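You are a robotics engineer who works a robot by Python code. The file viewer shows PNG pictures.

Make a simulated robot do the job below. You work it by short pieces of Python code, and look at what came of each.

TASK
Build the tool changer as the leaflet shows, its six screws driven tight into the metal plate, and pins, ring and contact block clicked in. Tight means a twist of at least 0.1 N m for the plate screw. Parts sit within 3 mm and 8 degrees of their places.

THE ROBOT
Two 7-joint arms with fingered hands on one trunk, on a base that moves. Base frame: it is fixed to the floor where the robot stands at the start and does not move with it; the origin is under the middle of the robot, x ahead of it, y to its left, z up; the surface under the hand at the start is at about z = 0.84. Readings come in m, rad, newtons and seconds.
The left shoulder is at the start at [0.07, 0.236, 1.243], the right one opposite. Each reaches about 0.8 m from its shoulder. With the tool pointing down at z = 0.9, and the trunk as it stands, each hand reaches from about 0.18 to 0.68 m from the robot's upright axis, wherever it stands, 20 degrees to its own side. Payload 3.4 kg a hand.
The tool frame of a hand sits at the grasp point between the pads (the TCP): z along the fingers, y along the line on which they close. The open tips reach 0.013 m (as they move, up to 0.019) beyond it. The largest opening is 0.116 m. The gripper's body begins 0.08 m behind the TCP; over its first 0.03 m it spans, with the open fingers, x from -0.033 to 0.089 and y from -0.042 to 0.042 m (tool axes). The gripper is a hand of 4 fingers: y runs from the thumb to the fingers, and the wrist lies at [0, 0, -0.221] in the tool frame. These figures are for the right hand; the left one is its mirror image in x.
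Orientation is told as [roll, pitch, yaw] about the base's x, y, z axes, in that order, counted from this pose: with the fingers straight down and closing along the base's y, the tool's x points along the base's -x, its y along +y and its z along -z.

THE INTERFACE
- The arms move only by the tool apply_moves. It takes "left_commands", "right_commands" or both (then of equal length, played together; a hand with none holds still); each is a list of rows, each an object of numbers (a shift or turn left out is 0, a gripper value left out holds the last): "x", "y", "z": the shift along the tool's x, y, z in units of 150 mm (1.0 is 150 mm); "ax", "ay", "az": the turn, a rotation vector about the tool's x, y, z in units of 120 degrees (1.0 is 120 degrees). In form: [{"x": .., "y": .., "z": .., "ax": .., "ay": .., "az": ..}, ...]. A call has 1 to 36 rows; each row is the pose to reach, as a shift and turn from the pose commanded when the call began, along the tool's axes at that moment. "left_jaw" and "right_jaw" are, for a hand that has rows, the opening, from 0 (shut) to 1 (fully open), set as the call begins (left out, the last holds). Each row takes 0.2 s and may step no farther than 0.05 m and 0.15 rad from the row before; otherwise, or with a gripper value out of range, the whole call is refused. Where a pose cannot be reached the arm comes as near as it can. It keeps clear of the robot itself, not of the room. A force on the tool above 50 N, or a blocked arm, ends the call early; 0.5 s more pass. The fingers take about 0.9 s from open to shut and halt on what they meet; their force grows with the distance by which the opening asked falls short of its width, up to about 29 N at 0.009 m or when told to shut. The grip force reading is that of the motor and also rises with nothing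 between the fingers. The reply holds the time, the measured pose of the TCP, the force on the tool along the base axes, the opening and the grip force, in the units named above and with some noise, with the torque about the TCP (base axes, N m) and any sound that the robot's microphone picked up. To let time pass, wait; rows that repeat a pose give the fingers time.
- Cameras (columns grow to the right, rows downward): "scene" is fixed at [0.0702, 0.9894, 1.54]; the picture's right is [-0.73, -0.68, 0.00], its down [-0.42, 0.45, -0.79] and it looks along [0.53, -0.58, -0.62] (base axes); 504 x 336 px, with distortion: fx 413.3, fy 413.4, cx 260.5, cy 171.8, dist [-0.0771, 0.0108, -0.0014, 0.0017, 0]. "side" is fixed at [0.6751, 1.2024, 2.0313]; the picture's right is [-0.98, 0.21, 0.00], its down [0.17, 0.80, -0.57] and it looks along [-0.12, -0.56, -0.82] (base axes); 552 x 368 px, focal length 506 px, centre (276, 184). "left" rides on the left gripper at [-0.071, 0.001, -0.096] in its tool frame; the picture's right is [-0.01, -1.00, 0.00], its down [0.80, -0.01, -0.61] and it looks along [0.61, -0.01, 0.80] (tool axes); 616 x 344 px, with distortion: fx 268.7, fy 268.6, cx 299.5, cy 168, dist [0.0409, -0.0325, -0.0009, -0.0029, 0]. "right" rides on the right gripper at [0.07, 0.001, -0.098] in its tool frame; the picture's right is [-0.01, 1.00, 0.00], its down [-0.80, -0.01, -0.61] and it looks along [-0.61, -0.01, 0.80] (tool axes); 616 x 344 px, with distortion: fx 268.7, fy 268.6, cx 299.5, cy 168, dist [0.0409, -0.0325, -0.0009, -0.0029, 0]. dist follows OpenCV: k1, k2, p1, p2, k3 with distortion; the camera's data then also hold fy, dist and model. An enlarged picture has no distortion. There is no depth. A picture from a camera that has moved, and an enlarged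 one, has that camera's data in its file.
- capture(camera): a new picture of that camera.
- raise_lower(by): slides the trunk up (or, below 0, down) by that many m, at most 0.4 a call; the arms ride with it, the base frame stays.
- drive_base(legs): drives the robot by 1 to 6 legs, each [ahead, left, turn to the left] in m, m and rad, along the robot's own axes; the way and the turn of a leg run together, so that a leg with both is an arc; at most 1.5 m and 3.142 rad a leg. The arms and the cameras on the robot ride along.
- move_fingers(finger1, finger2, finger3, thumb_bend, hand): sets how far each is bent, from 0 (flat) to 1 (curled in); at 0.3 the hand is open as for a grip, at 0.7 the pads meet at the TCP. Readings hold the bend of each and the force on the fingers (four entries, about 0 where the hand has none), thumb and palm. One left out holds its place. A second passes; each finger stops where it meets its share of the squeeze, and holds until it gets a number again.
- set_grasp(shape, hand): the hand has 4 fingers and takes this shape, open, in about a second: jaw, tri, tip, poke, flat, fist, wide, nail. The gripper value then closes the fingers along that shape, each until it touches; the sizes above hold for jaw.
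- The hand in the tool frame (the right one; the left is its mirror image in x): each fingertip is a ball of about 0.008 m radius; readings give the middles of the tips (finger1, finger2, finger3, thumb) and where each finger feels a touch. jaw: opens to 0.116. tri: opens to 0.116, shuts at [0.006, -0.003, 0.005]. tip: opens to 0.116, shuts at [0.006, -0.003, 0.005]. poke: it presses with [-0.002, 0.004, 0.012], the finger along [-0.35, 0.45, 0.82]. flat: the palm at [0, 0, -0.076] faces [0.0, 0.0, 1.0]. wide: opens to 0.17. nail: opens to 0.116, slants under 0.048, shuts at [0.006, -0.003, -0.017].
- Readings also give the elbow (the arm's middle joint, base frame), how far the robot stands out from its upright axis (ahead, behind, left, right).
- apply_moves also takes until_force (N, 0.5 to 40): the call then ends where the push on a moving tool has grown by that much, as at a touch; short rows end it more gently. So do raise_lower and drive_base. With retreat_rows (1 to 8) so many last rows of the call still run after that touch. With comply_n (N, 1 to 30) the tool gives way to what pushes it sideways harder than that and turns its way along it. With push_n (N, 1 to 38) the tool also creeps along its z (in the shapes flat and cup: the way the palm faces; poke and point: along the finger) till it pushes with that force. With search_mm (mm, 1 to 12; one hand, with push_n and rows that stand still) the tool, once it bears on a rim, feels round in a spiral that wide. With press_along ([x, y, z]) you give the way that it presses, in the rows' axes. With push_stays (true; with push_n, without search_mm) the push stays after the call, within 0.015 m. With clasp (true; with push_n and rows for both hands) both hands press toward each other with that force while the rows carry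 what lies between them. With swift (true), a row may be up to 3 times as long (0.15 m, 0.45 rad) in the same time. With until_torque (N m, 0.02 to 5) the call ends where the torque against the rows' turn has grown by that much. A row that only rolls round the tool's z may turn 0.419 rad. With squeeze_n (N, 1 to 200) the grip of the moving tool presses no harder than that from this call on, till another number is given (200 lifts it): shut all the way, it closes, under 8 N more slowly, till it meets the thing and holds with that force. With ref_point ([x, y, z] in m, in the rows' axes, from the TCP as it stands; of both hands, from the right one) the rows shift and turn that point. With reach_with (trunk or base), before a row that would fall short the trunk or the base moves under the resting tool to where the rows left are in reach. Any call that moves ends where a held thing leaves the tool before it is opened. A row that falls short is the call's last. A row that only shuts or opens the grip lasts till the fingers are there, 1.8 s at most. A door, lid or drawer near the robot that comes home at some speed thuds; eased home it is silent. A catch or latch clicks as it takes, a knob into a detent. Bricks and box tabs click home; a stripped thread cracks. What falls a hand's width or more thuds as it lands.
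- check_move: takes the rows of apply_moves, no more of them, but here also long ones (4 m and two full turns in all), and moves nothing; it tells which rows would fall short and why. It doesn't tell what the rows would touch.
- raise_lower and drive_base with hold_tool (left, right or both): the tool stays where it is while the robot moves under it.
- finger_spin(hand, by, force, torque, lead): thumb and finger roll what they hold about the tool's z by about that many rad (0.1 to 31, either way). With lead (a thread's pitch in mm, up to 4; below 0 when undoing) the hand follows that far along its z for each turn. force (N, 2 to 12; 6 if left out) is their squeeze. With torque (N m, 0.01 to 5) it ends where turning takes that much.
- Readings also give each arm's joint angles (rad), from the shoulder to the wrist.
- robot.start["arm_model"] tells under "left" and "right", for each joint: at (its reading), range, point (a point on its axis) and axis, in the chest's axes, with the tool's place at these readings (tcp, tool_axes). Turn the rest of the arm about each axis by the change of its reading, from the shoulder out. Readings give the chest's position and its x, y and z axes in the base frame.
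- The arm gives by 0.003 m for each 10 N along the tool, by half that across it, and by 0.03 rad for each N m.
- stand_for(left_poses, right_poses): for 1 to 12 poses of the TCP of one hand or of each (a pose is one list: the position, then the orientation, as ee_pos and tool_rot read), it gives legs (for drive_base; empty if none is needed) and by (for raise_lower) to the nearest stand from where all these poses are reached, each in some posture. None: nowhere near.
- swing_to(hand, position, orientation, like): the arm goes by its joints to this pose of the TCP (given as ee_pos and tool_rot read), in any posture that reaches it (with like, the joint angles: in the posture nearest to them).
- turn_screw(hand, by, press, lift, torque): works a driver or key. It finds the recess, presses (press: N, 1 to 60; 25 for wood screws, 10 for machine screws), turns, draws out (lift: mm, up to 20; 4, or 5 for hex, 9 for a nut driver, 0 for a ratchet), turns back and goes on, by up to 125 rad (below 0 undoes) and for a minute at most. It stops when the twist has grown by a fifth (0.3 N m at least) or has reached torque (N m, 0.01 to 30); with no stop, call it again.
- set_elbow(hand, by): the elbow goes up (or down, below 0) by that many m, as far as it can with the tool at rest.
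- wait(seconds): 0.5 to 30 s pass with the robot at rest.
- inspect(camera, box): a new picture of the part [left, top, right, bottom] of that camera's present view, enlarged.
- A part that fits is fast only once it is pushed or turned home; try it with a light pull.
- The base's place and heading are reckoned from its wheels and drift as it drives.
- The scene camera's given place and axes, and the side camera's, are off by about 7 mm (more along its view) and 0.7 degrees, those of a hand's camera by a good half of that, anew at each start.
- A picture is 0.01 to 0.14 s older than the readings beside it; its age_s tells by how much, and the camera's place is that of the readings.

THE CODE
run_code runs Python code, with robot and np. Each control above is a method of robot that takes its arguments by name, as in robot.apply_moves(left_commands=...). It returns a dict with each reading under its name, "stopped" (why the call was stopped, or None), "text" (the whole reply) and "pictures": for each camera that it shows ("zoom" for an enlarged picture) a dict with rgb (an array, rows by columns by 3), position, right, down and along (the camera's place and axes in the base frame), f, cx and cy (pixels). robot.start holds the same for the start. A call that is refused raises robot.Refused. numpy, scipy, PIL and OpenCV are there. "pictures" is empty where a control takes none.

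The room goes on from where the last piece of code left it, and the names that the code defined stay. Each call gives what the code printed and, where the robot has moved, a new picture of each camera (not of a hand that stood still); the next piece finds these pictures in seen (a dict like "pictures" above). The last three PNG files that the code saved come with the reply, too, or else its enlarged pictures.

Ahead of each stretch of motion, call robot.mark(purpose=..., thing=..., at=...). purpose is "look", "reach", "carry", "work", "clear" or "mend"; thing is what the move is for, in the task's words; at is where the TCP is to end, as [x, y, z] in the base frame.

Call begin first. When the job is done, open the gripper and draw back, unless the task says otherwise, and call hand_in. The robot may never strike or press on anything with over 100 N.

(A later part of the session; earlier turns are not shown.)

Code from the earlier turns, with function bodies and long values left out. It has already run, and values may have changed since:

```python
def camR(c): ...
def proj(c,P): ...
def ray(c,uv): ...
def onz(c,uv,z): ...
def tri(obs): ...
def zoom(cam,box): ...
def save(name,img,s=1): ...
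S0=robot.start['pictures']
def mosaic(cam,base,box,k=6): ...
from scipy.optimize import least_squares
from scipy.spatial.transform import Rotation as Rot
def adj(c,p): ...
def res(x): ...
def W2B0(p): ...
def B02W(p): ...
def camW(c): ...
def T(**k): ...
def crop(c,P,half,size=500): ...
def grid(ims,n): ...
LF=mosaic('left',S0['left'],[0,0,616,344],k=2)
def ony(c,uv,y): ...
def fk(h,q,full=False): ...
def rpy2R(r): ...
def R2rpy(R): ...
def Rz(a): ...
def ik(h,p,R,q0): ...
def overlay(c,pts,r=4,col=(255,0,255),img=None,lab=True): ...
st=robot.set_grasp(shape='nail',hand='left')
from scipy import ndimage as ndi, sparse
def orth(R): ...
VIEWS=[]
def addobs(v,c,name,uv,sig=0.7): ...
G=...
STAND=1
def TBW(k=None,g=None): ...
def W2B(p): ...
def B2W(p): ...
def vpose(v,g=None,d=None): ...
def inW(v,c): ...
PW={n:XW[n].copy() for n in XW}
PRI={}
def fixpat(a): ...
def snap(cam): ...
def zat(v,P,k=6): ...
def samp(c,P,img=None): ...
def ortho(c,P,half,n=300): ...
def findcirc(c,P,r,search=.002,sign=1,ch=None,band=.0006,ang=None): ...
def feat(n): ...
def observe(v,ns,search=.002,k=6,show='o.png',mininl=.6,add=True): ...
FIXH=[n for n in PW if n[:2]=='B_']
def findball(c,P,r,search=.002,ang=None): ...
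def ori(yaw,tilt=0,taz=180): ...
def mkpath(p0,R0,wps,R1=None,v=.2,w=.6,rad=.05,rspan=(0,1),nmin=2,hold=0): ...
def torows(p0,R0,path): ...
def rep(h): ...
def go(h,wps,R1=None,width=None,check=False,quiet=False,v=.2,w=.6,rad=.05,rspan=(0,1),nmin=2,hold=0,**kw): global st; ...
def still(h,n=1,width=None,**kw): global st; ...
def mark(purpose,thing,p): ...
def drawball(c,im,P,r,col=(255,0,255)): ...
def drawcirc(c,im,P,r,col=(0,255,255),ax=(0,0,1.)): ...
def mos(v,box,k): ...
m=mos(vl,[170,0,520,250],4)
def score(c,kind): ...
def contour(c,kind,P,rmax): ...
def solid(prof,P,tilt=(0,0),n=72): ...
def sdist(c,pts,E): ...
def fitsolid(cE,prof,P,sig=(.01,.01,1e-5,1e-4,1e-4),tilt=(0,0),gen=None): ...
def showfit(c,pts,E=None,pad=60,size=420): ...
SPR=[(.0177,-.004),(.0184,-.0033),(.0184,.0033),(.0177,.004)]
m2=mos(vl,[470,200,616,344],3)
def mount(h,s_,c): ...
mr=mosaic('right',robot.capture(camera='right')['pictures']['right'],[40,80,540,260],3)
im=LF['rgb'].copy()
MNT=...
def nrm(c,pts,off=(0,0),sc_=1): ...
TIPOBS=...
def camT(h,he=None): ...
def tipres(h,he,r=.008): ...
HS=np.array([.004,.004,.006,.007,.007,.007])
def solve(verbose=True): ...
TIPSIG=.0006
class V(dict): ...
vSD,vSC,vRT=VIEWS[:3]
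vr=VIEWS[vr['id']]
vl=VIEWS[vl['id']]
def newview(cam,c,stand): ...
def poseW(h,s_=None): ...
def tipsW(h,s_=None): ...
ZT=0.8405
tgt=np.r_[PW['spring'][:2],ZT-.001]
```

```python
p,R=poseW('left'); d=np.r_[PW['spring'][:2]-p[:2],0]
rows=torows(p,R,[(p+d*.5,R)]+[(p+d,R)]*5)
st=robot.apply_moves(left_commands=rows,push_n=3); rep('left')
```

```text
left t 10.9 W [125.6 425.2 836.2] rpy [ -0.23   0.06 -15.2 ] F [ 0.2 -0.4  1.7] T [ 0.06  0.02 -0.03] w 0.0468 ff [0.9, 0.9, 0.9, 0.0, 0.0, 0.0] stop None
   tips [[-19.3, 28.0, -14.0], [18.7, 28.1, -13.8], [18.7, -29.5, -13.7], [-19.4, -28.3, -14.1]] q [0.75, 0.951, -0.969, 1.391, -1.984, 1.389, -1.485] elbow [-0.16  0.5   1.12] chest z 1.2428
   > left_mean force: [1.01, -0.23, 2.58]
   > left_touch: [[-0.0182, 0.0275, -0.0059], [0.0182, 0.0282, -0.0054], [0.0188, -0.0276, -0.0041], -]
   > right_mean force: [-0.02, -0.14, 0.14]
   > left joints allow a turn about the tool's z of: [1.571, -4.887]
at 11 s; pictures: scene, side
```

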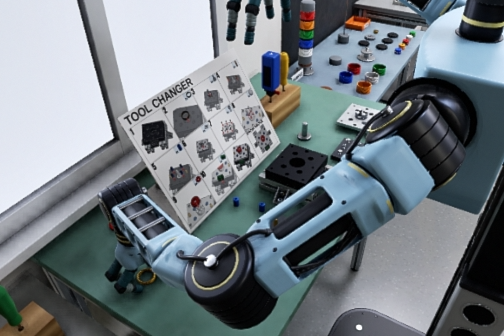

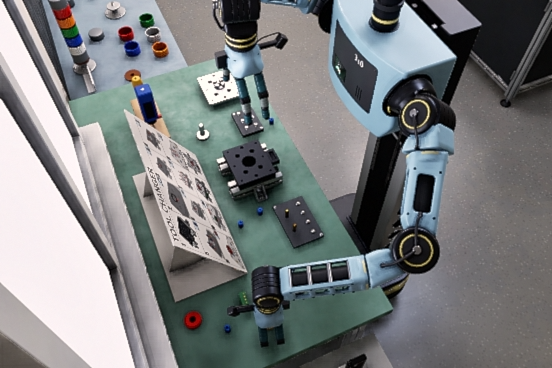

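```python
still('left',1,width=0,squeeze_n=5,push_n=3)
print(st['left_finger_force'])
```

```text
left t 13.9 W [126.4 425.9 833.9] rpy [ -0.45  -0.01 -15.21] F [ 0.3 -0.2  2.3] T [-0.02 -0.01  0.01] w 0.0137 ff [3.1, 4.0, 2.7, 0.0, 4.6, 0.0] stop None
   tips [[-19.2, 14.4, -18.1], [19.3, 14.3, -17.3], [19.3, -15.6, -18.3], [-19.2, -14.1, -18.1]] q [0.749, 0.949, -0.969, 1.388, -1.984, 1.386, -1.487] elbow [-0.16  0.5   1.12] chest z 1.2428
   > left_touch: [[-0.0152, 0.01, -0.0149], [0.0143, 0.0113, -0.0141], [0.0157, -0.0109, -0.0148], [-0.0143, -0.0105, -0.0135]]
   > left joints allow a turn about the tool's z of: [1.571, -4.887]
5.0
at 14 s; pictures: scene, left, side
```

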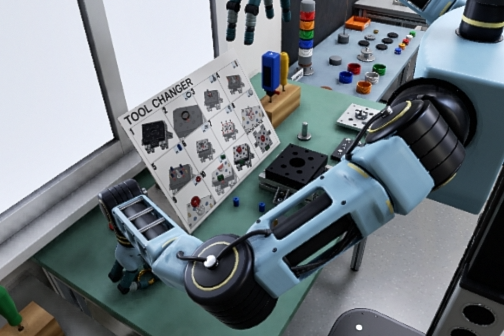

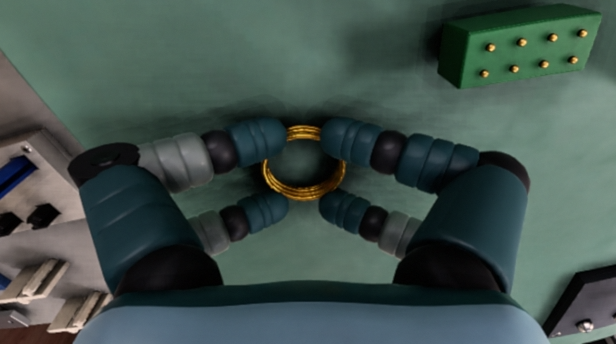

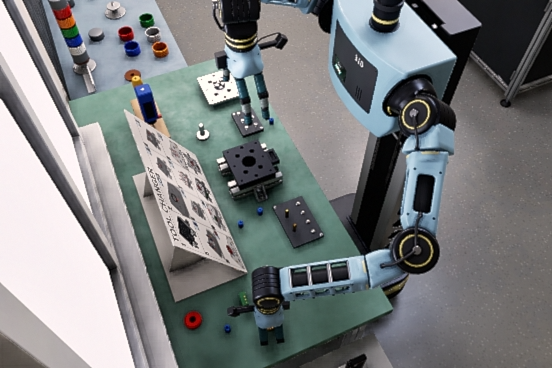

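```python
p,R=poseW('left'); mark('carry','spring',[0,0,.902])
st=robot.apply_moves(left_commands=torows(p,R,[(p+[0,0,.005],R),(p+[0,0,.012],R)])); rep('left')
vl=snap('left'); p,R=poseW('left'); c=zat(vl,p+[0,0,.01],3); save('a.png',c['rgb'],2)
```

```text
left t 14.8 W [123.8 426.9 844. ] rpy [ -0.33  -0.04 -15.22] F [0.2 0.4 0.3] T [ 0.01 -0.    0.  ] w 0.0127 ff [1.9, 2.7, 1.9, 0.0, 2.7, 0.1] stop None
   tips [[-18.8, 13.8, -18.1], [18.4, 14.1, -18.6], [19.3, -15.6, -18.3], [-18.9, -13.3, -18.2]] q [0.756, 0.969, -0.962, 1.417, -1.976, 1.405, -1.478] elbow [-0.17  0.51  1.13] chest z 1.2428
   > left_touch: [[-0.0142, 0.0105, -0.0115], [0.0138, 0.0103, -0.0097], [0.0138, -0.0124, -0.0094], [-0.014, -0.0109, -0.01]]
   > left joints allow a turn about the tool's z of: [1.571, -4.887]
at 15 s; pictures: scene, left, side, a.png
```

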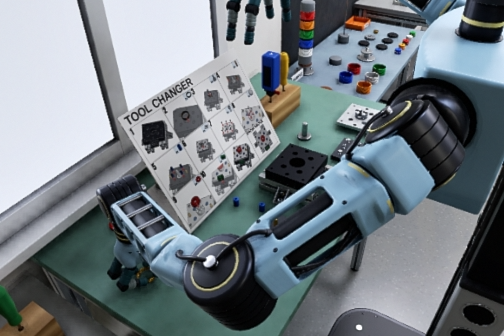

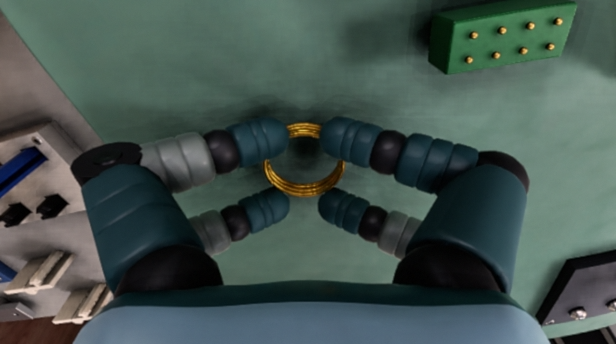

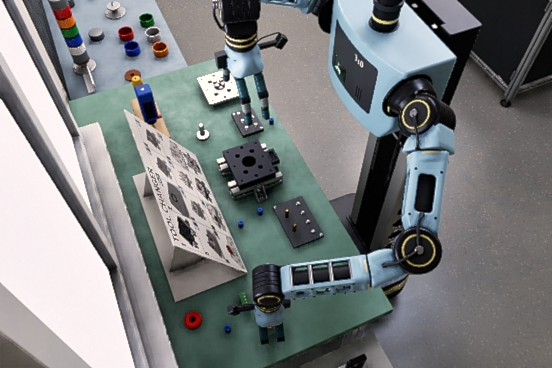

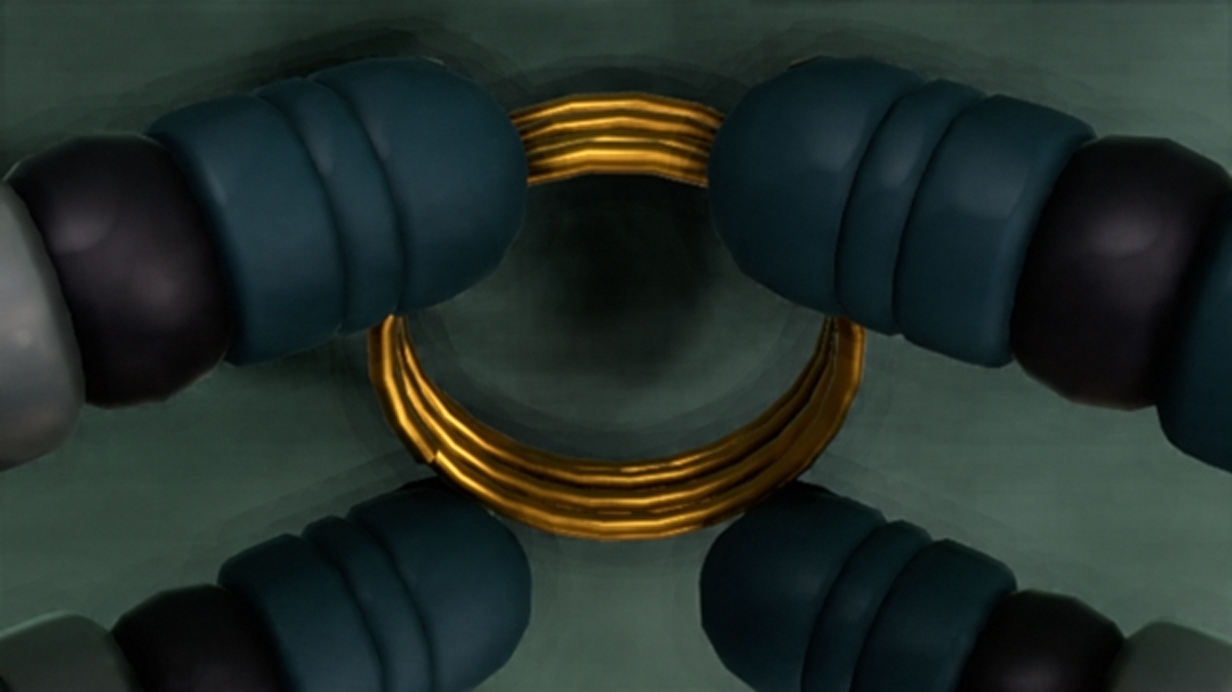

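```python
def fitsolid(cE,prof,P,sig=(.01,.01,1e-5,1e-4,1e-4),tilt=(0,0),gen=None,x0=None,scales=(8,3,1),wt=.3):
    sig=np.array(sig); x0=np.r_[P,tilt] if x0 is None else np.array(x0,float); gen=gen or (lambda x:solid(prof,x[:3],x[3:5]))
    y=np.zeros(len(sig))
    for fs in scales:
        def res(y):
            pts=gen(x0+y*sig); d=np.concatenate([sdist(c,pts,E[::max(1,len(E)//300)]) for c,E in cE])
            rho=np.where(d>0,fs*np.sqrt(np.log1p((d/fs)**2)),d/np.sqrt(1+(d/fs)**2))
            return np.r_[rho*wt,y]
        y=least_squares(res,y,x_scale='jac').x
    x=x0+y*sig; return x,[round(float((abs(sdist(c,gen(x),E))<1.5).mean()),2) for c,E in cE]
c=zat(vl,p+[0,0,.01],4); E=contour(c,'gold',p+[0,0,.01],.024)
x,q=fitsolid([(c,E)],SPR,p+[0,0,.0095],sig=(.003,.003,.002,.05,.05)); print(x,q,'tool',R.T@(x[:3]-p)*1000)
save('a.png',showfit(c,solid(SPR,x[:3],x[3:]),E,size=700))
OFF=R.T@(x[:3]-p)
R1=ori(-15); tgt=np.array([0,0,.9074+.004+.012])-R1@OFF
go('left',[[.10,.42,.94],[.0,.12,.945],tgt+[0,0,.025],tgt],R1,check=True)
```

```text
[ 0.1235  0.427   0.8518 -0.0008  0.006 ] [0.4] tool [ 0.3608 -0.0935 -7.7536]
18 rows every row is in reach
left fingertips at the last pose, as now bent (base frame): [[0.59, 0.353, 0.933], [0.552, 0.355, 0.933], [0.551, 0.326, 0.933], [0.589, 0.326, 0.933]]
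at 15 s; pictures: scene, side, a.png
```

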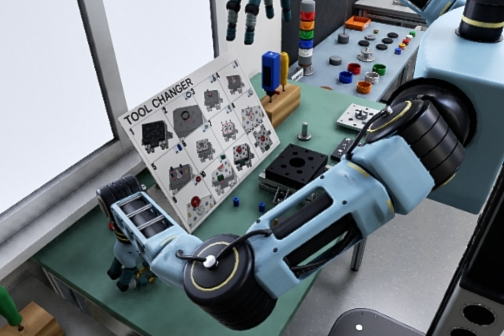

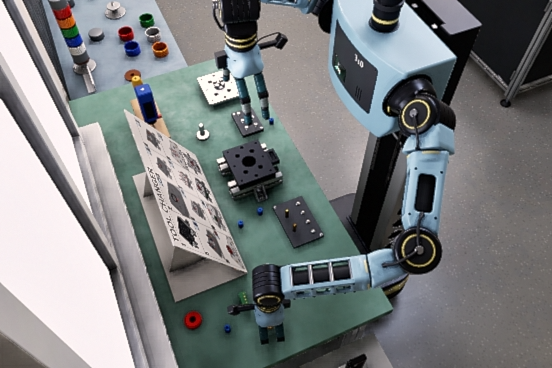

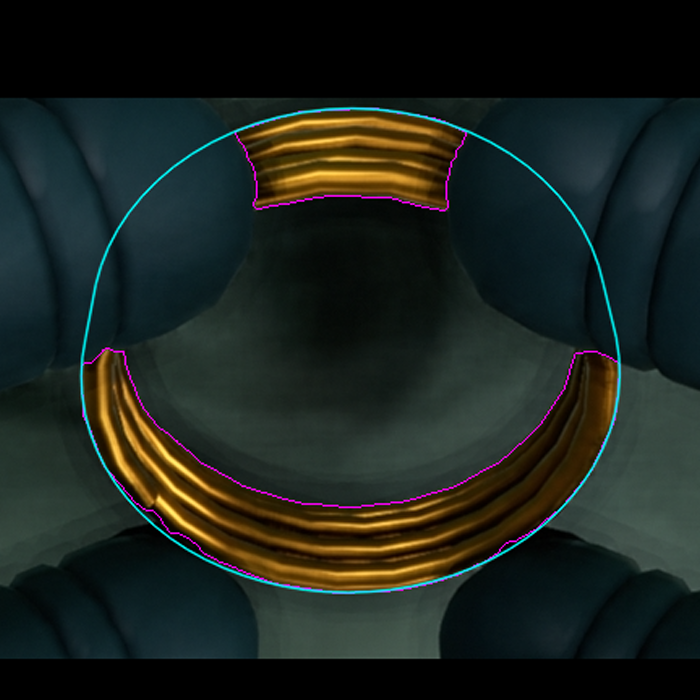

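```python
go('left',[[.10,.42,.94],[.0,.12,.945],tgt+[0,0,.025],tgt],R1)
vl=snap('left'); observe(vl,FIXH,search=.004,show='a.png')
solve()
p,R=poseW('left'); pc=p+R@OFF
c=zat(vl,pc,4); E=contour(c,'gold',pc,.024); SPR=[(.0176,-.004),(.0183,-.0033),(.0183,.0033),(.0176,.004)]
x,q=fitsolid([(c,E)],SPR,pc,sig=(.003,.003,.001,.05,.05)); print(x,q,'tool',R.T@(x[:3]-p)*1000)
```

```text
left t 18.9 W [  4.2  -0.6 914.7] rpy [  0.19   0.18 -15.21] F [-0.2 -0.1  0.3] T [-0.01 -0.01  0.01] w 0.0117 ff [4.2, 4.2, 4.3, 0.0, 4.2, 0.1] stop None
   tips [[-18.8, 13.8, -18.1], [18.4, 14.1, -18.6], [18.8, -13.3, -18.3], [-18.9, -13.3, -18.2]] q [1.065, 0.112, -1.403, 1.635, -2.07, 1.698, -0.374] elbow [-0.06  0.3   1.11] chest z 1.2432
   > left_touch: [[-0.0141, 0.0113, -0.0092], [0.0142, 0.0111, -0.0097], [0.0144, -0.0107, -0.0102], [-0.0148, -0.0105, -0.0102]]
   > left joints allow a turn about the tool's z of: [2.618, -3.665]
left B_sFR(1.3,1.2 r3.23 i1.0) B_sNR(1.6,1.4 r3.24 i0.6) B_sFM(1.4,1.0 r3.24 i1.0) B_sFL(1.5,0.9 r3.24 i1.0) B_pR(1.4,1.3 r5.20 i0.9) B_bFR(1.4,1.2 r7.34 i1.0)
pat [ 42.96  53.89  21.98  30.94  53.91 907.72] 
heL [-1.1  6.4 -9.5 -4.6  3.4 -1.3] heR [ 3.8  2.1 -4.7 -3.1 -1.  -2.7] 
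stand [ 0.5692  0.3402 -0.      0.0002 -0.      0.2179]
5 left 6 rms 0.81 [] [-0.1  0.1 -0.1  0.2 -0.2 -1. ]
7 left 6 rms 0.22 [] [-0.3 -0.6  0.3 -0.2  0.2  0.9]
[ 0.0034 -0.0018  0.9232 -0.0056  0.0254] [0.4] tool [-0.4252 -0.5469 -8.4932]
at 19 s; pictures: scene, left, side, a.png
```

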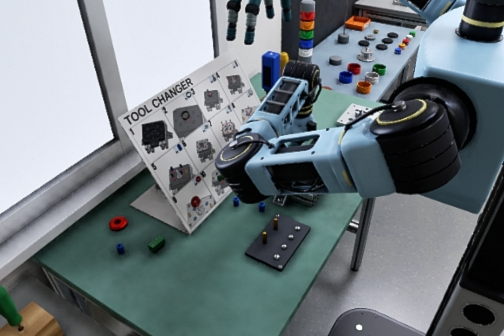

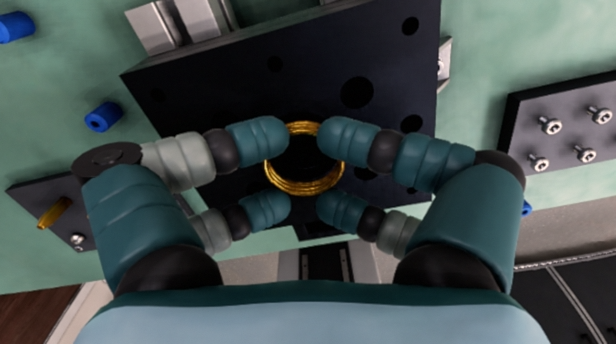

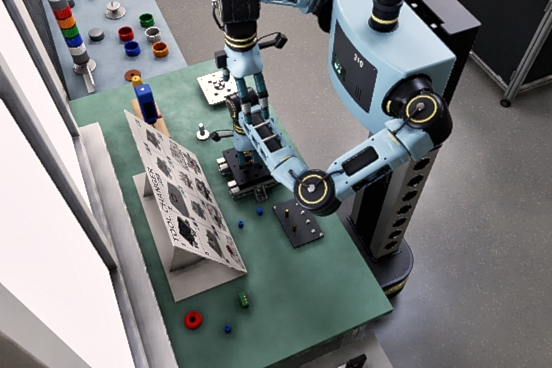

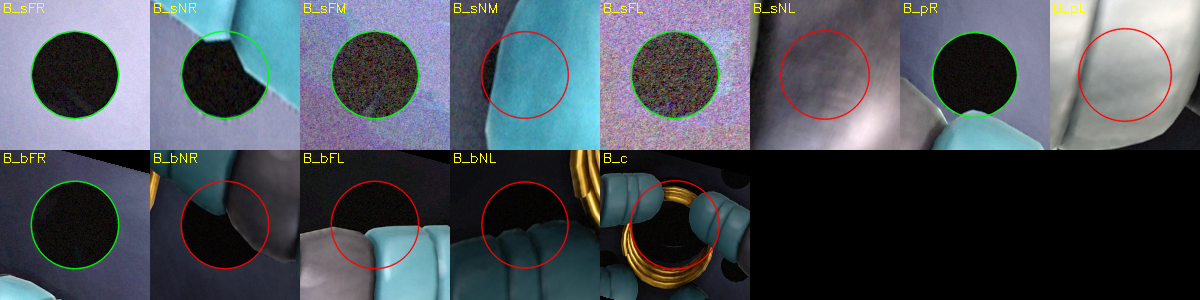

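```python
def toolV(v):
    p,R=vpose(v); pm,Rm=camT(v['cam']); Rt=R.T@Rm; return p-Rt@pm,Rt
def track(h,ns=None,search=.002,show=None,verbose=False,**k):
    v=snap(h); o=observe(v,FIXH if ns is None else ns,search=search,show=show,**k)
    if v['obs']: solve(verbose)
    p,R=toolV(v); print('  seen tool',np.round(p*1000,2),np.round(np.degrees(R2rpy(R)),2),'d',np.round(v['d']*1000,1)); return v,p,R
def shift(h,d,R1=None,via=None,**kw):
    p,R=poseW(h); d=np.array(d,float); return go(h,([p+np.array(via)] if via is not None else [])+[p+d],R1,**kw)
d=np.array([0,0,.9077+.0055])-x[:3]
shift('left',d,via=[d[0],d[1],d[2]*.4],v=.04)
def springpos():
    v,p,R=track('left',['B_sFR','B_sFM','B_sFL','B_pR','B_bFR']); pc=p+R@OFF
    c=zat(v,pc,4); E=contour(c,'gold',pc,.024); x,q=fitsolid([(c,E)],SPR,pc,sig=(.003,.003,.0007,.03,.03)); print(x,q,'tool',R.T@(x[:3]-p)*1000); return x
x=springpos()
```

```text
left t 20.6 W [ -1.    1.2 903.4] rpy [  0.08   0.27 -15.18] F [ 0.4 -0.6  0.2] T [ 0.03 -0.02  0.  ] w 0.0109 ff [3.6, 1.8, 3.8, 0.0, 2.0, 0.1] stop None
   tips [[-18.8, 13.8, -18.1], [18.4, 13.3, -17.2], [18.8, -13.3, -18.3], [-18.9, -13.4, -17.1]] q [1.047, 0.122, -1.421, 1.637, -2.087, 1.676, -0.374] elbow [-0.06  0.3   1.11] chest z 1.2432
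   > left_touch: [[-0.0144, 0.0104, -0.0098], [0.0146, 0.0108, -0.0102], [0.0135, -0.0108, -0.0099], [-0.015, -0.0104, -0.0101]]
   > left joints allow a turn about the tool's z of: [2.618, -3.665]
left B_sFR(-1.0,1.2 r3.23 i1.0) B_sFM(-1.0,1.1 r3.24 i1.0) B_sFL(-1.0,0.9 r3.23 i1.0) B_pR(-0.9,1.2 r5.21 i0.6) B_bFR(-0.9,1.2 r7.34 i1.0)
  seen tool [ -0.11   0.15 903.67] [  0.09   0.26 -15.11] d [ 0.7 -0.5  0.2  0.2 -0.2  0. ]
[ 0.0005 -0.0002  0.9117  0.0145  0.0293] [0.38] tool [-0.6781 -0.1197 -8.0552]
at 21 s; pictures: scene, left, side, 268_zoom.png, 269_zoom.png, 270_zoom.png
```

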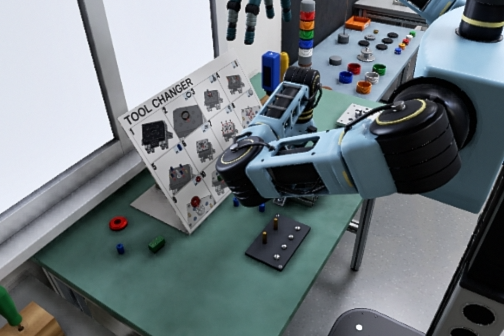

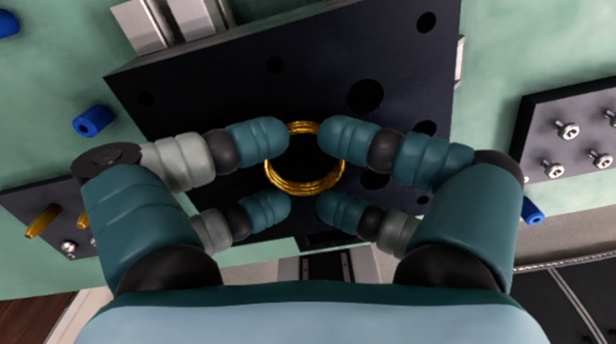

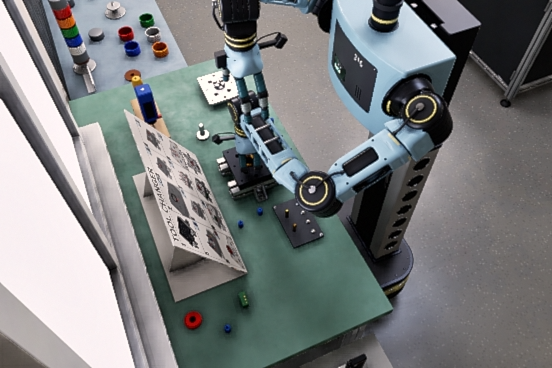

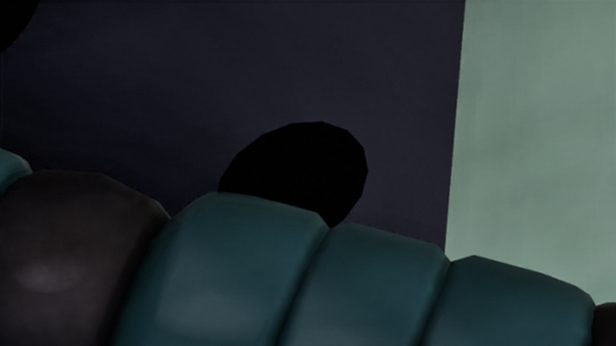

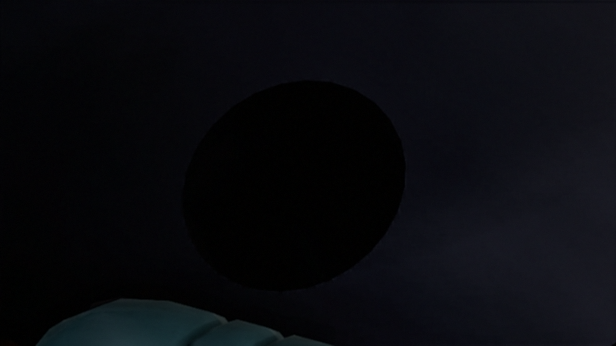

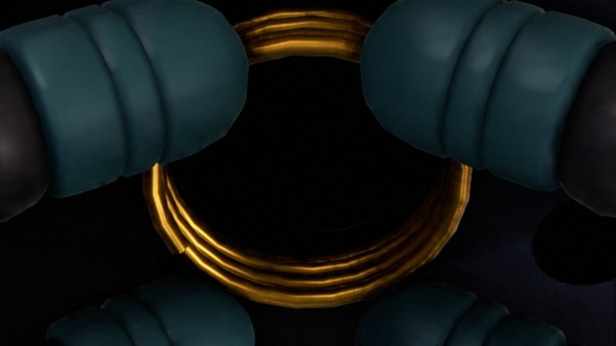

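```python
def tiny(): save('t.png',np.zeros((8,8,3),np.uint8))
shift('left',[0,0,-.0025],v=.02,quiet=True)
mark('clear','spring',[0,0,.94])
still('left',1,width=.026)
shift('left',[0,0,.035],v=.1)
vl,p,R=track('left')
c=zat(vl,[0,0,.9],4); save('a.png',(255*(c['rgb']/255.)**.6).astype(np.uint8))
```

```text
left t 22.4 W [ -1.4  -0.5 901.8] rpy [  0.15   0.21 -15.13] F [-0.4 -0.1  0.1] T [ 0.08  0.02 -0.01] w 0.0251 ff [0.0, 0.1, 0.0, 0.0, 0.0, 0.0] stop None
   tips [[-19.5, 21.4, -16.7], [18.7, 21.2, -16.9], [19.2, -20.9, -16.3], [-18.5, -21.1, -16.3]] q [1.045, 0.124, -1.424, 1.637, -2.089, 1.674, -0.374] elbow [-0.06  0.3   1.11] chest z 1.2432
   > left_mean force: [-0.1, -0.03, 0.0]
   > right_mean force: [-0.09, -0.15, 0.02]
   > left joints allow a turn about the tool's z of: [2.618, -3.665]
left t 23.5 W [ -1.6  -0.1 935.7] rpy [  0.18   0.18 -15.22] F [ 0.5 -0.1 -0.5] T [-0.   -0.01 -0.02] w 0.0251 ff [0.1, 0.0, 0.0, 0.0, 0.1, 0.1] stop None
   tips [[-19.5, 21.4, -16.7], [18.7, 21.2, -16.9], [19.2, -20.9, -16.3], [-18.5, -21.1, -16.3]] q [1.093, 0.119, -1.379, 1.682, -2.037, 1.74, -0.344] elbow [-0.05  0.29  1.12] chest z 1.2432
   > left joints allow a turn about the tool's z of: [2.618, -3.491]
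left B_sFR(-0.0,-0.1 r3.23 i0.7) B_sFM(0.1,-0.3 r3.24 i1.0) B_sNM(0.3,-0.1 r3.25 i1.0) B_sFL(0.1,-0.4 r3.25 i1.0) B_pR(0.2,-0.0 r5.19 i1.0) B_bFR(0.1,-0.2 r7.33 i1.0) B_bFL(0.2,-0.3 r7.33 i1.0) B_bNL(0.3,-0.2 r7.34 i0.8) B_c(0.2,-0.2 r20.29 i0.7)
  seen tool [ -1.61   0.08 936.  ] [  0.15   0.18 -15.16] d [-0.   0.1  0.3 -0.4  0.1  0.9]
at 23 s; pictures: scene, left, side, a.png
```

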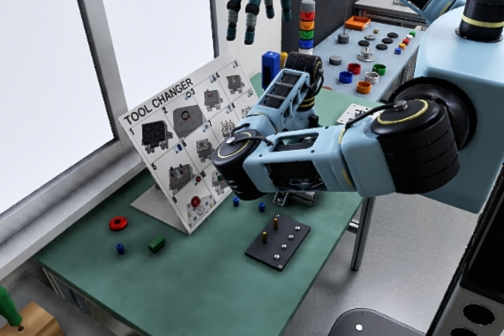

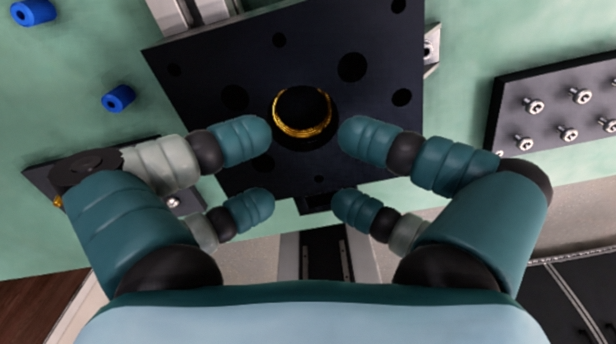

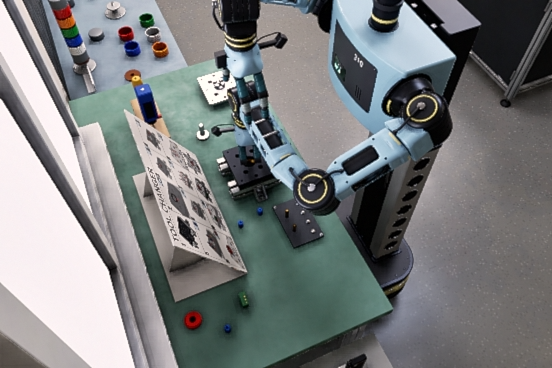

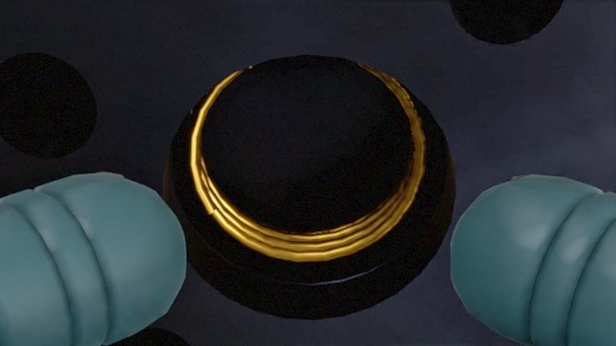

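```python
E=contour(c,'gold',[0,0,.893],.024); x,q=fitsolid([(c,E)],SPR,[0,0,.893],sig=(.002,.002,.003,.05,.05)); print('spring',x,q)
XF=.0192
def tcp_for(h,pt,R,pair,zt=.005):
    """TCP that puts the middle of the pair ('cam' or 'far') on pt"""
    sx=(1 if pair=='cam' else -1)*(1 if h=='right' else -1)
    return np.asarray(pt)-R@[sx*XF,0,zt]
print(PW['pin1'],PW['pin2'],PW['piston'])
R1=ori(-25); tgt=tcp_for('left',PW['pin1']+[0,0,.03],R1,'far')
mark('reach','pin',tcp_for('left',PW['pin1']-[0,0,.012],R1,'far'))
st=robot.set_grasp(shape='tip',hand='left')
go('left',[tgt+[0,-.02,.04],tgt],R1,width=.024)
tiny()
```

```text
spring [-0.0003  0.0001  0.8905  0.0275 -0.0017] [0.28]
[-0.038   0.1756  0.8797] [-0.038   0.2235  0.8797] [ 0.0753 -0.1969  0.8925]
left t 26.4 W [-23.3 168.3 917. ] rpy [ -0.26  -0.05 -24.55] F [ 0.6  0.3 -0.5] T [-0.   -0.01  0.01] w 0.0235 ff [0.0, 0.1, 0.1, 0.1, 0.0, 0.1] stop None
   tips [[-18.7, 19.1, 3.9], [18.8, 19.2, 4.4], [19.4, -18.7, 3.2], [-19.1, -19.7, 4.4]] q [0.981, 0.756, -1.339, 2.173, -2.025, 1.649, -0.639] elbow [-0.11  0.46  1.13] chest z 1.2439
   > left joints allow a turn about the tool's z of: [2.443, -3.84]
at 26 s; pictures: scene, left, side, t.png
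```

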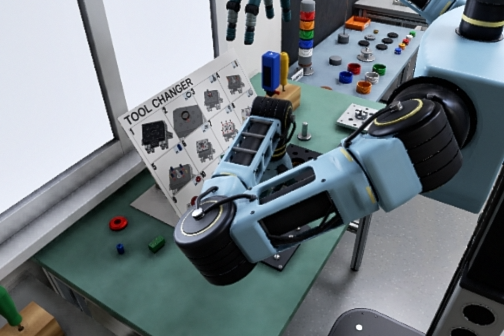

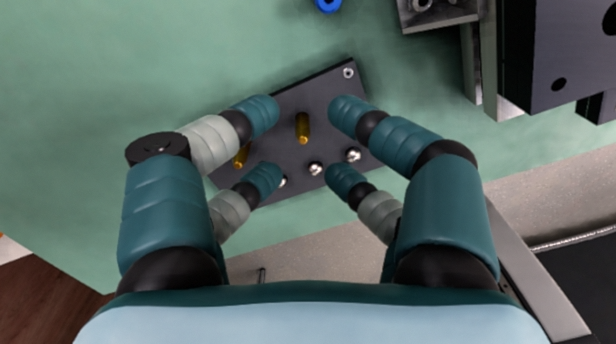

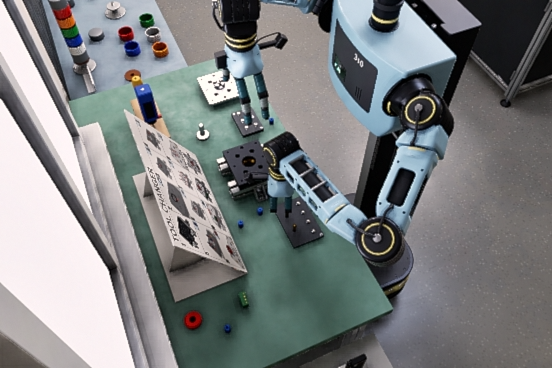

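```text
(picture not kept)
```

```python
vl,p,R=track('left',['B_sNL','B_pL','U_FR','pin1','b1'],search=.003,show='a.png')
cl=inW(vl,vl['c'])
def onplaneT(c,p,R,uv,x):
    d=ray(c,uv)@R; o=R.T@(c['position']-p); t=(x-o[0])/d[:,0]; return np.round((o+d*t[:,None])*1000,1)
print('cam side: distal joint, knuckle, outer',onplaneT(cl,p,R,[(371,125),(235,126),(440,163),(165,160),(478,170),(128,165),(405,136)],-XF))
R1=ori(0); tgt=tcp_for('right',PW['piston']+[0,0,.03],R1,'cam')
mark('reach','piston',tcp_for('right',PW['piston']-[0,0,.009],R1,'cam'))
go('right',[[.03,-.10,1.18],tgt+[0,0,.10],tgt],R1,check=True)
go('right',[[.03,-.10,1.18],tgt+[0,0,.10],tgt],R1,width=.032,rad=.08)
```

```text
left B_sNL(0.0,-0.4 r3.21 i1.0) U_FR(-0.1,-0.8 r3.11 i0.7) pin1(0.1,-1.0 r2.58 i0.7)
  seen tool [-23.02 169.11 917.41] [ -0.24  -0.04 -24.54] d [0.1 0.6 0.4 0.2 0.1 0.4]
cam side: distal joint, knuckle, outer [[-19.2 -27.5  -8.7]
 [-19.2  27.9 -10.3]
 [-19.2 -44.8 -35. ]
 [-19.2  46.3 -34.2]
 [-19.2 -55.3 -38.7]
 [-19.2  56.8 -37.2]
 [-19.2 -38.6 -17.4]]
17 rows every row is in reach
right fingertips at the last pose, as now bent (base frame): [[0.671, 0.228, 0.923], [0.708, 0.237, 0.923], [0.737, 0.108, 0.923], [0.7, 0.1, 0.923]]
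right t 31.0 W [  96.8 -198.6  927.7] rpy [-0.17 -0.07  0.18] F [-0.9 -1.1  0.2] T [ 0.01 -0.02  0.03] w 0.0324 ff [0.0, 0.0, 0.0, 0.0, 0.0, 0.0] stop None
   tips [[19.5, 23.3, 4.8], [-18.7, 23.9, 4.3], [-19.4, -23.9, 3.7], [19.4, -22.9, 4.0]] q [1.524, 0.965, -1.798, 1.761, 1.487, -1.312, -0.777] elbow [-0.13 -0.39  1.23] chest z 1.2446
   > right joints allow a turn about the tool's z of: [3.665, -2.094]
at 31 s; pictures: scene, right, side, a.png
```

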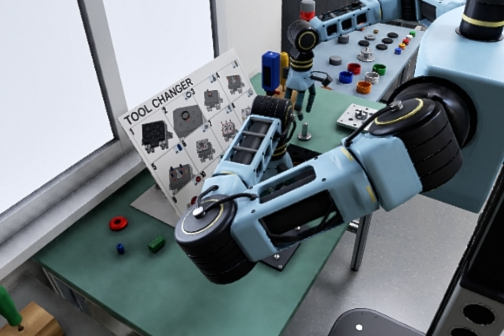

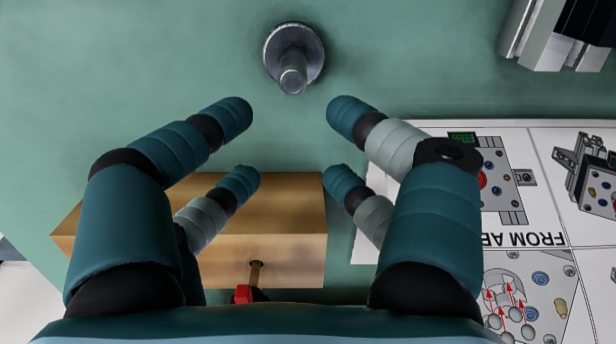

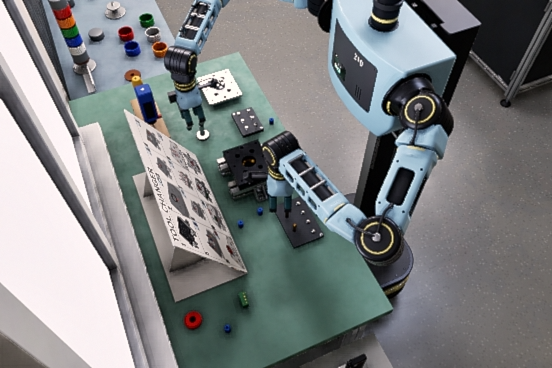

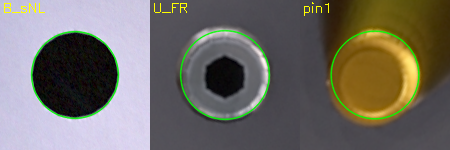

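```python
vr,p,R=track('right',['piston'],search=.003,show=None)
c=zat(vr,PW['piston']-[0,0,.02],3.5); im=c['rgb'].copy()
pp=PW['piston']
for r_,z_ in ((.006,0),(.008,-.002),(.008,-.0415),(.0199,-.0425),(.0199,-.0515)): drawcirc(c,im,pp+[0,0,z_],r_)
c2=zat(vr,[.2,-.228,.93],3); c3=zat(vSC,[.2,-.228,.96],6)
save('a.png',im[:,120:500],2); save('b.png',c2['rgb'])
print(pp, R.T@(pp-p))
```

```text
right piston(-0.6,-0.8 r6.16 i0.7)
  seen tool [  97.24 -198.    927.71] [-0.16 -0.08  0.2 ] d [ 0.1  0.4  0.   0.1 -0.  -0.1]
[ 0.0753 -0.1971  0.8922] [0.022  0.0011 0.0355]
at 31 s; pictures: a.png, b.png
```

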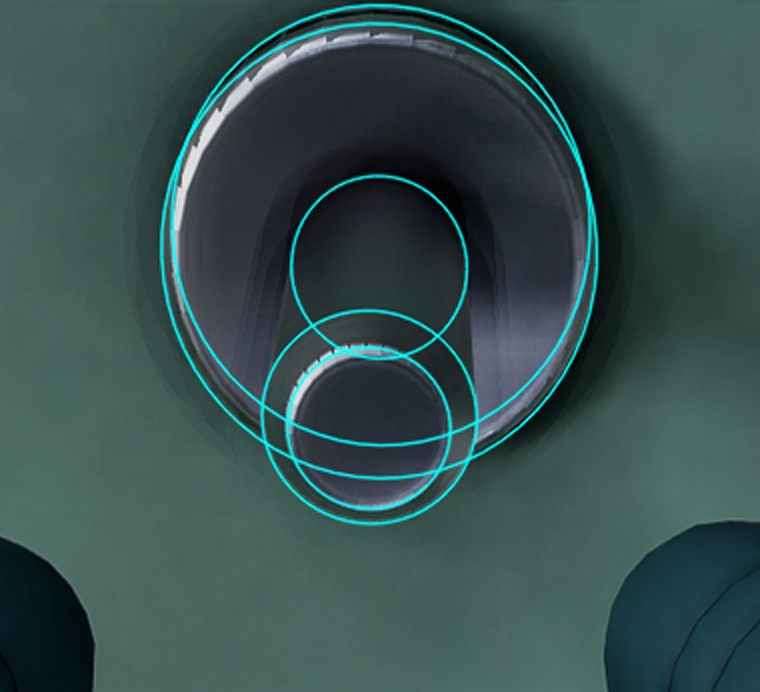

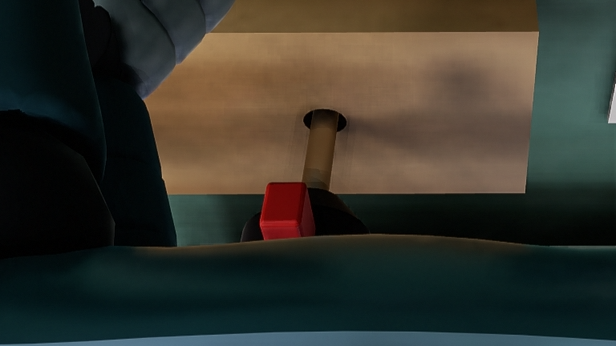

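```python
def down(h,d,R1=None,f=.45,**kw):
    d=np.array(d,float); return shift(h,d,R1,via=[d[0],d[1],d[2]*f],**kw)
d=PW['piston']-(p+R@[XF,0,-.005])
down('right',d,v=.08)
vr,p,R=track('right',['piston'],search=.003,show='a.png',add=False)
c=zat(vr,PW['piston'],6); f=findcirc(c,PW['piston'],.006,.003,-1); print(f, R.T@(f['P']-p))
c=zat(vr,PW['piston']-[0,0,.015],3); im=c['rgb'].copy()
for r_,z_ in ((.006,0),(.008,-.002),(.0199,-.0425)): drawcirc(c,im,PW['piston']+[0,0,z_],r_)
save('a.png',im)
```

```text
right t 32.2 W [  93.  -197.5  888.9] rpy [-0.01 -0.06  0.21] F [-0.3 -0.1  0.6] T [ 0.02 -0.    0.  ] w 0.0324 ff [0.1, 0.1, 0.1, 0.1, 0.0, 0.1] stop None
   tips [[19.5, 23.3, 4.8], [-18.7, 23.9, 4.3], [-19.4, -23.9, 3.7], [19.4, -22.9, 4.0]] q [1.445, 0.941, -1.82, 1.73, 1.431, -1.236, -0.768] elbow [-0.13 -0.38  1.21] chest z 1.2446
   > right joints allow a turn about the tool's z of: [3.665, -2.094]
right 
  seen tool [  92.97 -197.53  888.94] [-0.01 -0.06  0.21] d [0. 0. 0. 0. 0. 0.]
{'P': array([ 0.0757, -0.1977,  0.8922]), 'r': np.float64(0.006104703842313583), 'inl': 0.5, 'uv': array([296.6025, 176.5081]), 'px': np.float64(6.997139224854687e-05)} [ 0.0173 -0.0001 -0.0033]
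at 32 s; pictures: scene, right, side, a.png
```

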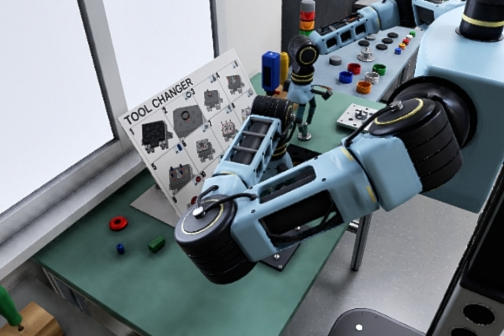

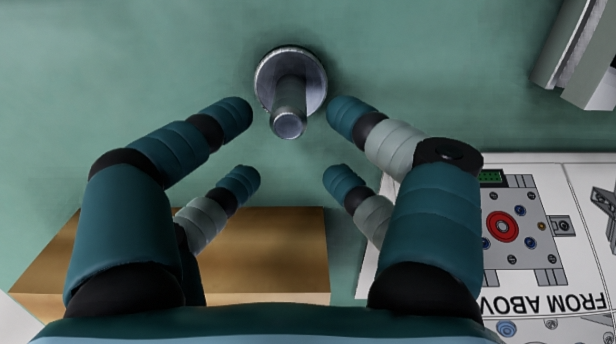

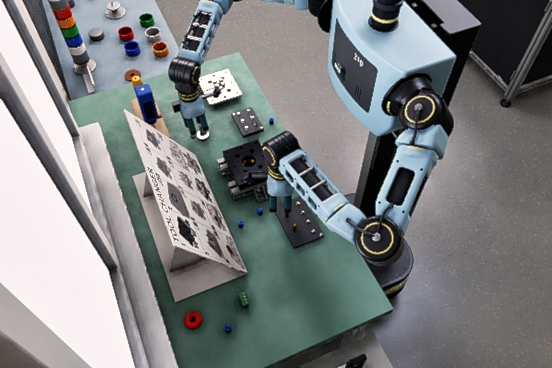

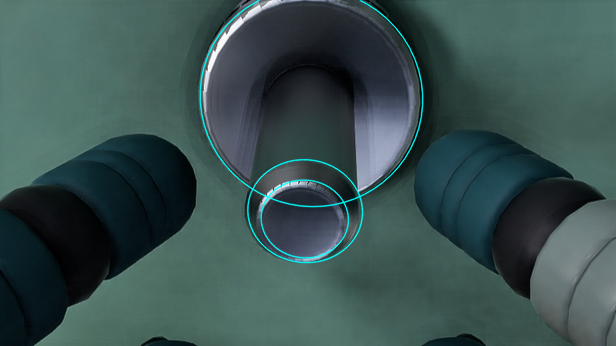

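```python
shift('right',[.0016,0,-.0005],quiet=True)
still('right',1,width=0,squeeze_n=15)
vr,p,R=track('right',[]); 
c=zat(vr,PW['piston'],6); f=findcirc(c,PW['piston'],.006,.003,-1); print(f, R.T@(f['P']-p))
c=zat(vr,PW['piston']-[0,0,.02],3); im=c['rgb'].copy()
for r_,z_ in ((.006,0),(.008,-.002),(.0199,-.0425)): drawcirc(c,im,PW['piston']+[0,0,z_],r_)
save('a.png',im)
```

```text
right t 34.5 W [  94.5 -197.2  886.6] rpy [-0.05  0.02  0.24] F [-0.3 -0.5  0.2] T [ 0.01 -0.    0.01] w 0.0088 ff [0.1, 0.0, 0.0, 0.0, 0.2, 0.0] stop None
   tips [[19.1, 15.3, 5.3], [-18.4, 6.8, 4.2], [-19.4, -6.8, 4.0], [19.4, -16.3, 4.5]] q [1.443, 0.935, -1.82, 1.721, 1.433, -1.234, -0.771] elbow [-0.13 -0.38  1.22] chest z 1.2446
   > left_mean force: [-0.11, 0.26, -0.08]
   > right_mean force: [-0.29, 0.1, 0.07]
   > right joints allow a turn about the tool's z of: [3.665, -2.094]
right 
  seen tool [  94.55 -197.24  886.64] [-0.05  0.02  0.24] d [0. 0. 0. 0. 0. 0.]
{'P': array([ 0.0746, -0.1976,  0.8922]), 'r': np.float64(0.006010732425551633), 'inl': 0.5277777777777778, 'uv': array([296.8588, 164.0489]), 'px': np.float64(6.82141326937013e-05)} [ 0.0199 -0.0003 -0.0055]
at 34 s; pictures: scene, right, side, a.png
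```

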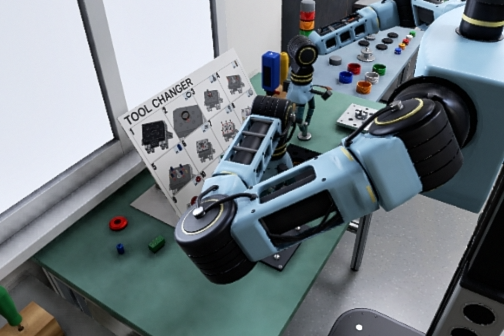

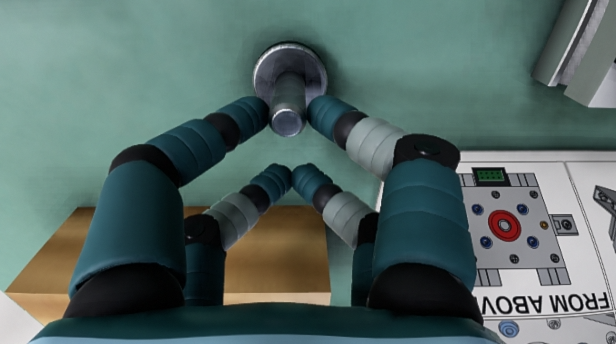

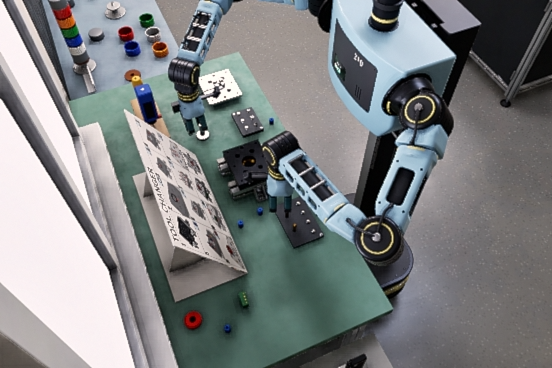

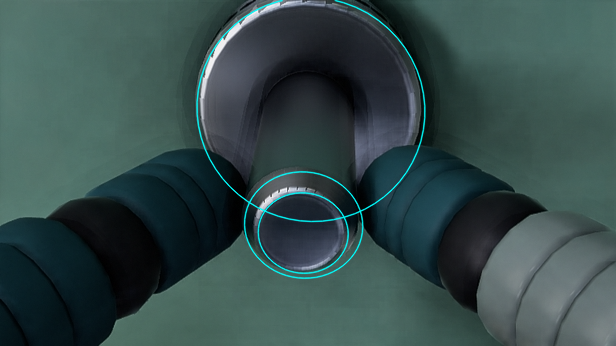

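```python
print('\n'.join(l for l in st['text'].split('\n') if l.startswith('right')))
st=robot.wait(seconds=0.5)
print('\n'.join(l for l in st['text'].split('\n') if l.startswith('right'))); tiny()
```

```text
right_ee_pos: [0.703, 0.1679, 0.8871]
right_tool_rot: [0.0, -0.003, 0.221]
right_force: [-0.2, -0.6, 0.2]
right_mean force: [-0.29, 0.1, 0.07]
right_wrist_torque: [0.01, 0.0, 0.01]
right_gripper_width: 0.0088
right_finger_force: 0.0
right_shape: jaw
right_bend: [0.65, 0.7, 0.7, 0.64]
right_finger forces: [0.1, 0.0, 0.0, 0.0, 0.2, 0.0]
right_fingertips: [[0.0191, 0.0153, 0.0053], [-0.0184, 0.0068, 0.0042], [-0.0194, -0.0068, 0.004], [0.0194, -0.0163, 0.0045]]
right_joint angles: [1.443, 0.935, -1.82, 1.721, 1.433, -1.234, -0.771]
right_elbow: [0.5257, -0.0597, 1.2171]
right joints allow a turn about the tool's z of: [3.665, -2.094]
right_ee_pos: [0.703, 0.168, 0.8868]
right_tool_rot: [0.0, -0.003, 0.221]
right_force: [0.2, 0.0, -0.1]
right_mean force: [-0.22, 0.13, 0.15]
right_wrist_torque: [0.02, 0.01, 0.0]
right_gripper_width: 0.008
right_finger_force: 15.3
right_shape: jaw
right_bend: [0.67, 0.71, 0.71, 0.65]
right_finger forces: [8.8, 0.1, 0.0, 0.0, 8.5, 0.0]
right_fingertips: [[0.0201, 0.0128, 0.004], [-0.0189, 0.0064, 0.0041], [-0.0192, -0.005, 0.0052], [0.019, -0.0139, 0.0035]]
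right_touch: [[0.0178, 0.007, 0.0039], -, -, [0.0187, -0.0076, 0.0039]]
right_joint angles: [1.443, 0.935, -1.82, 1.721, 1.433, -1.234, -0.771]
right_elbow: [0.5257, -0.0597, 1.2171]
at 35 s; pictures: scene, side, t.png
```

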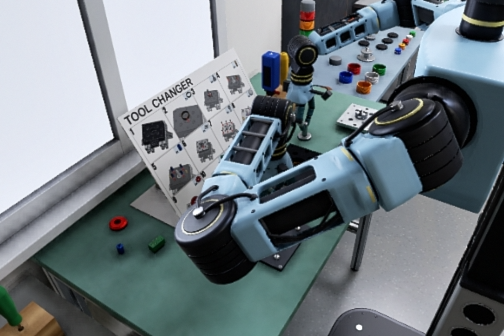

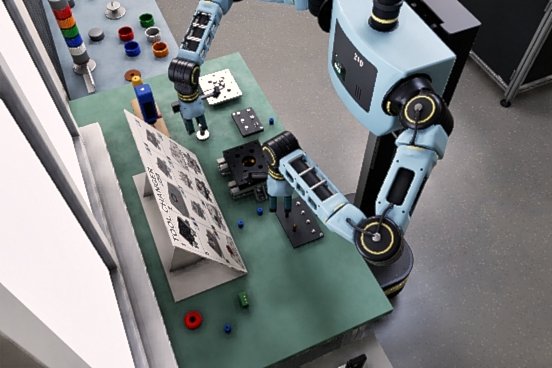

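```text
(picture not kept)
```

```python
vr,p,R=track('right',[]); c=zat(vr,PW['piston'],6); f=findcirc(c,PW['piston'],.006,.003,-1); TOPT=R.T@(f['P']-p); print(TOPT)
cpick=zat(vr,PW['piston']-[0,0,.025],3); ppick,Rpick=p,R
R1=ori(0); tgt=np.array([0,0,.9077+.0515+.008])-R1@TOPT
mark('carry','piston',tgt-[0,0,.018])
go('right',[[p[0],p[1],.985],tgt+[0,0,.024],tgt],R1,v=.16,rad=.04)
vr,p,R=track('right',search=.003)
pt=p+R@TOPT; print(pt)
c=zat(vr,pt-[0,0,.025],3); im=(255*(c['rgb']/255.)**.6).astype(np.uint8)
for r_,z_ in ((.006,0),(.008,-.002),(.0199,-.0425),(.0199,-.0505)): drawcirc(c,im,pt+[0,0,z_],r_)
save('a.png',im,2)
```

```text
right 
  seen tool [  94.56 -197.23  886.36] [-0.05  0.01  0.24] d [0. 0. 0. 0. 0. 0.]
[ 0.0199 -0.0004 -0.0058]
right t 38.3 W [ 20.3   2.4 961.1] rpy [ 0.09  0.15 -0.23] F [ 0.1 -0.9 -1.6] T [ 0.01 -0.    0.02] w 0.0087 ff [13.0, 0.0, 0.0, 0.0, 13.0, 0.1] stop None
   tips [[20.1, 12.8, 4.0], [-18.8, 5.2, 4.1], [-19.1, -4.7, 4.4], [18.6, -13.2, 3.9]] q [1.573, 0.517, -1.752, 1.943, 1.503, -1.4, -0.148] elbow [-0.06 -0.29  1.24] chest z 1.2434
   > right_touch: [[0.0188, 0.0065, 0.0042], -, -, [0.0185, -0.0083, 0.0033]]
   > right joints allow a turn about the tool's z of: [3.142, -2.793]
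right B_pR(-0.9,1.4 r5.19 i1.0) B_pL(-1.0,0.9 r5.20 i1.0) B_bNR(-0.8,1.3 r7.32 i1.0) B_bNL(-0.8,1.0 r7.33 i1.0)
  seen tool [ 20.93   1.43 961.61] [ 0.07  0.14 -0.24] d [ 0.7 -0.7  0.5 -0.3 -0.2 -0.3]
[0.001  0.0011 0.9675]
at 38 s; pictures: scene, right, side, a.png
```

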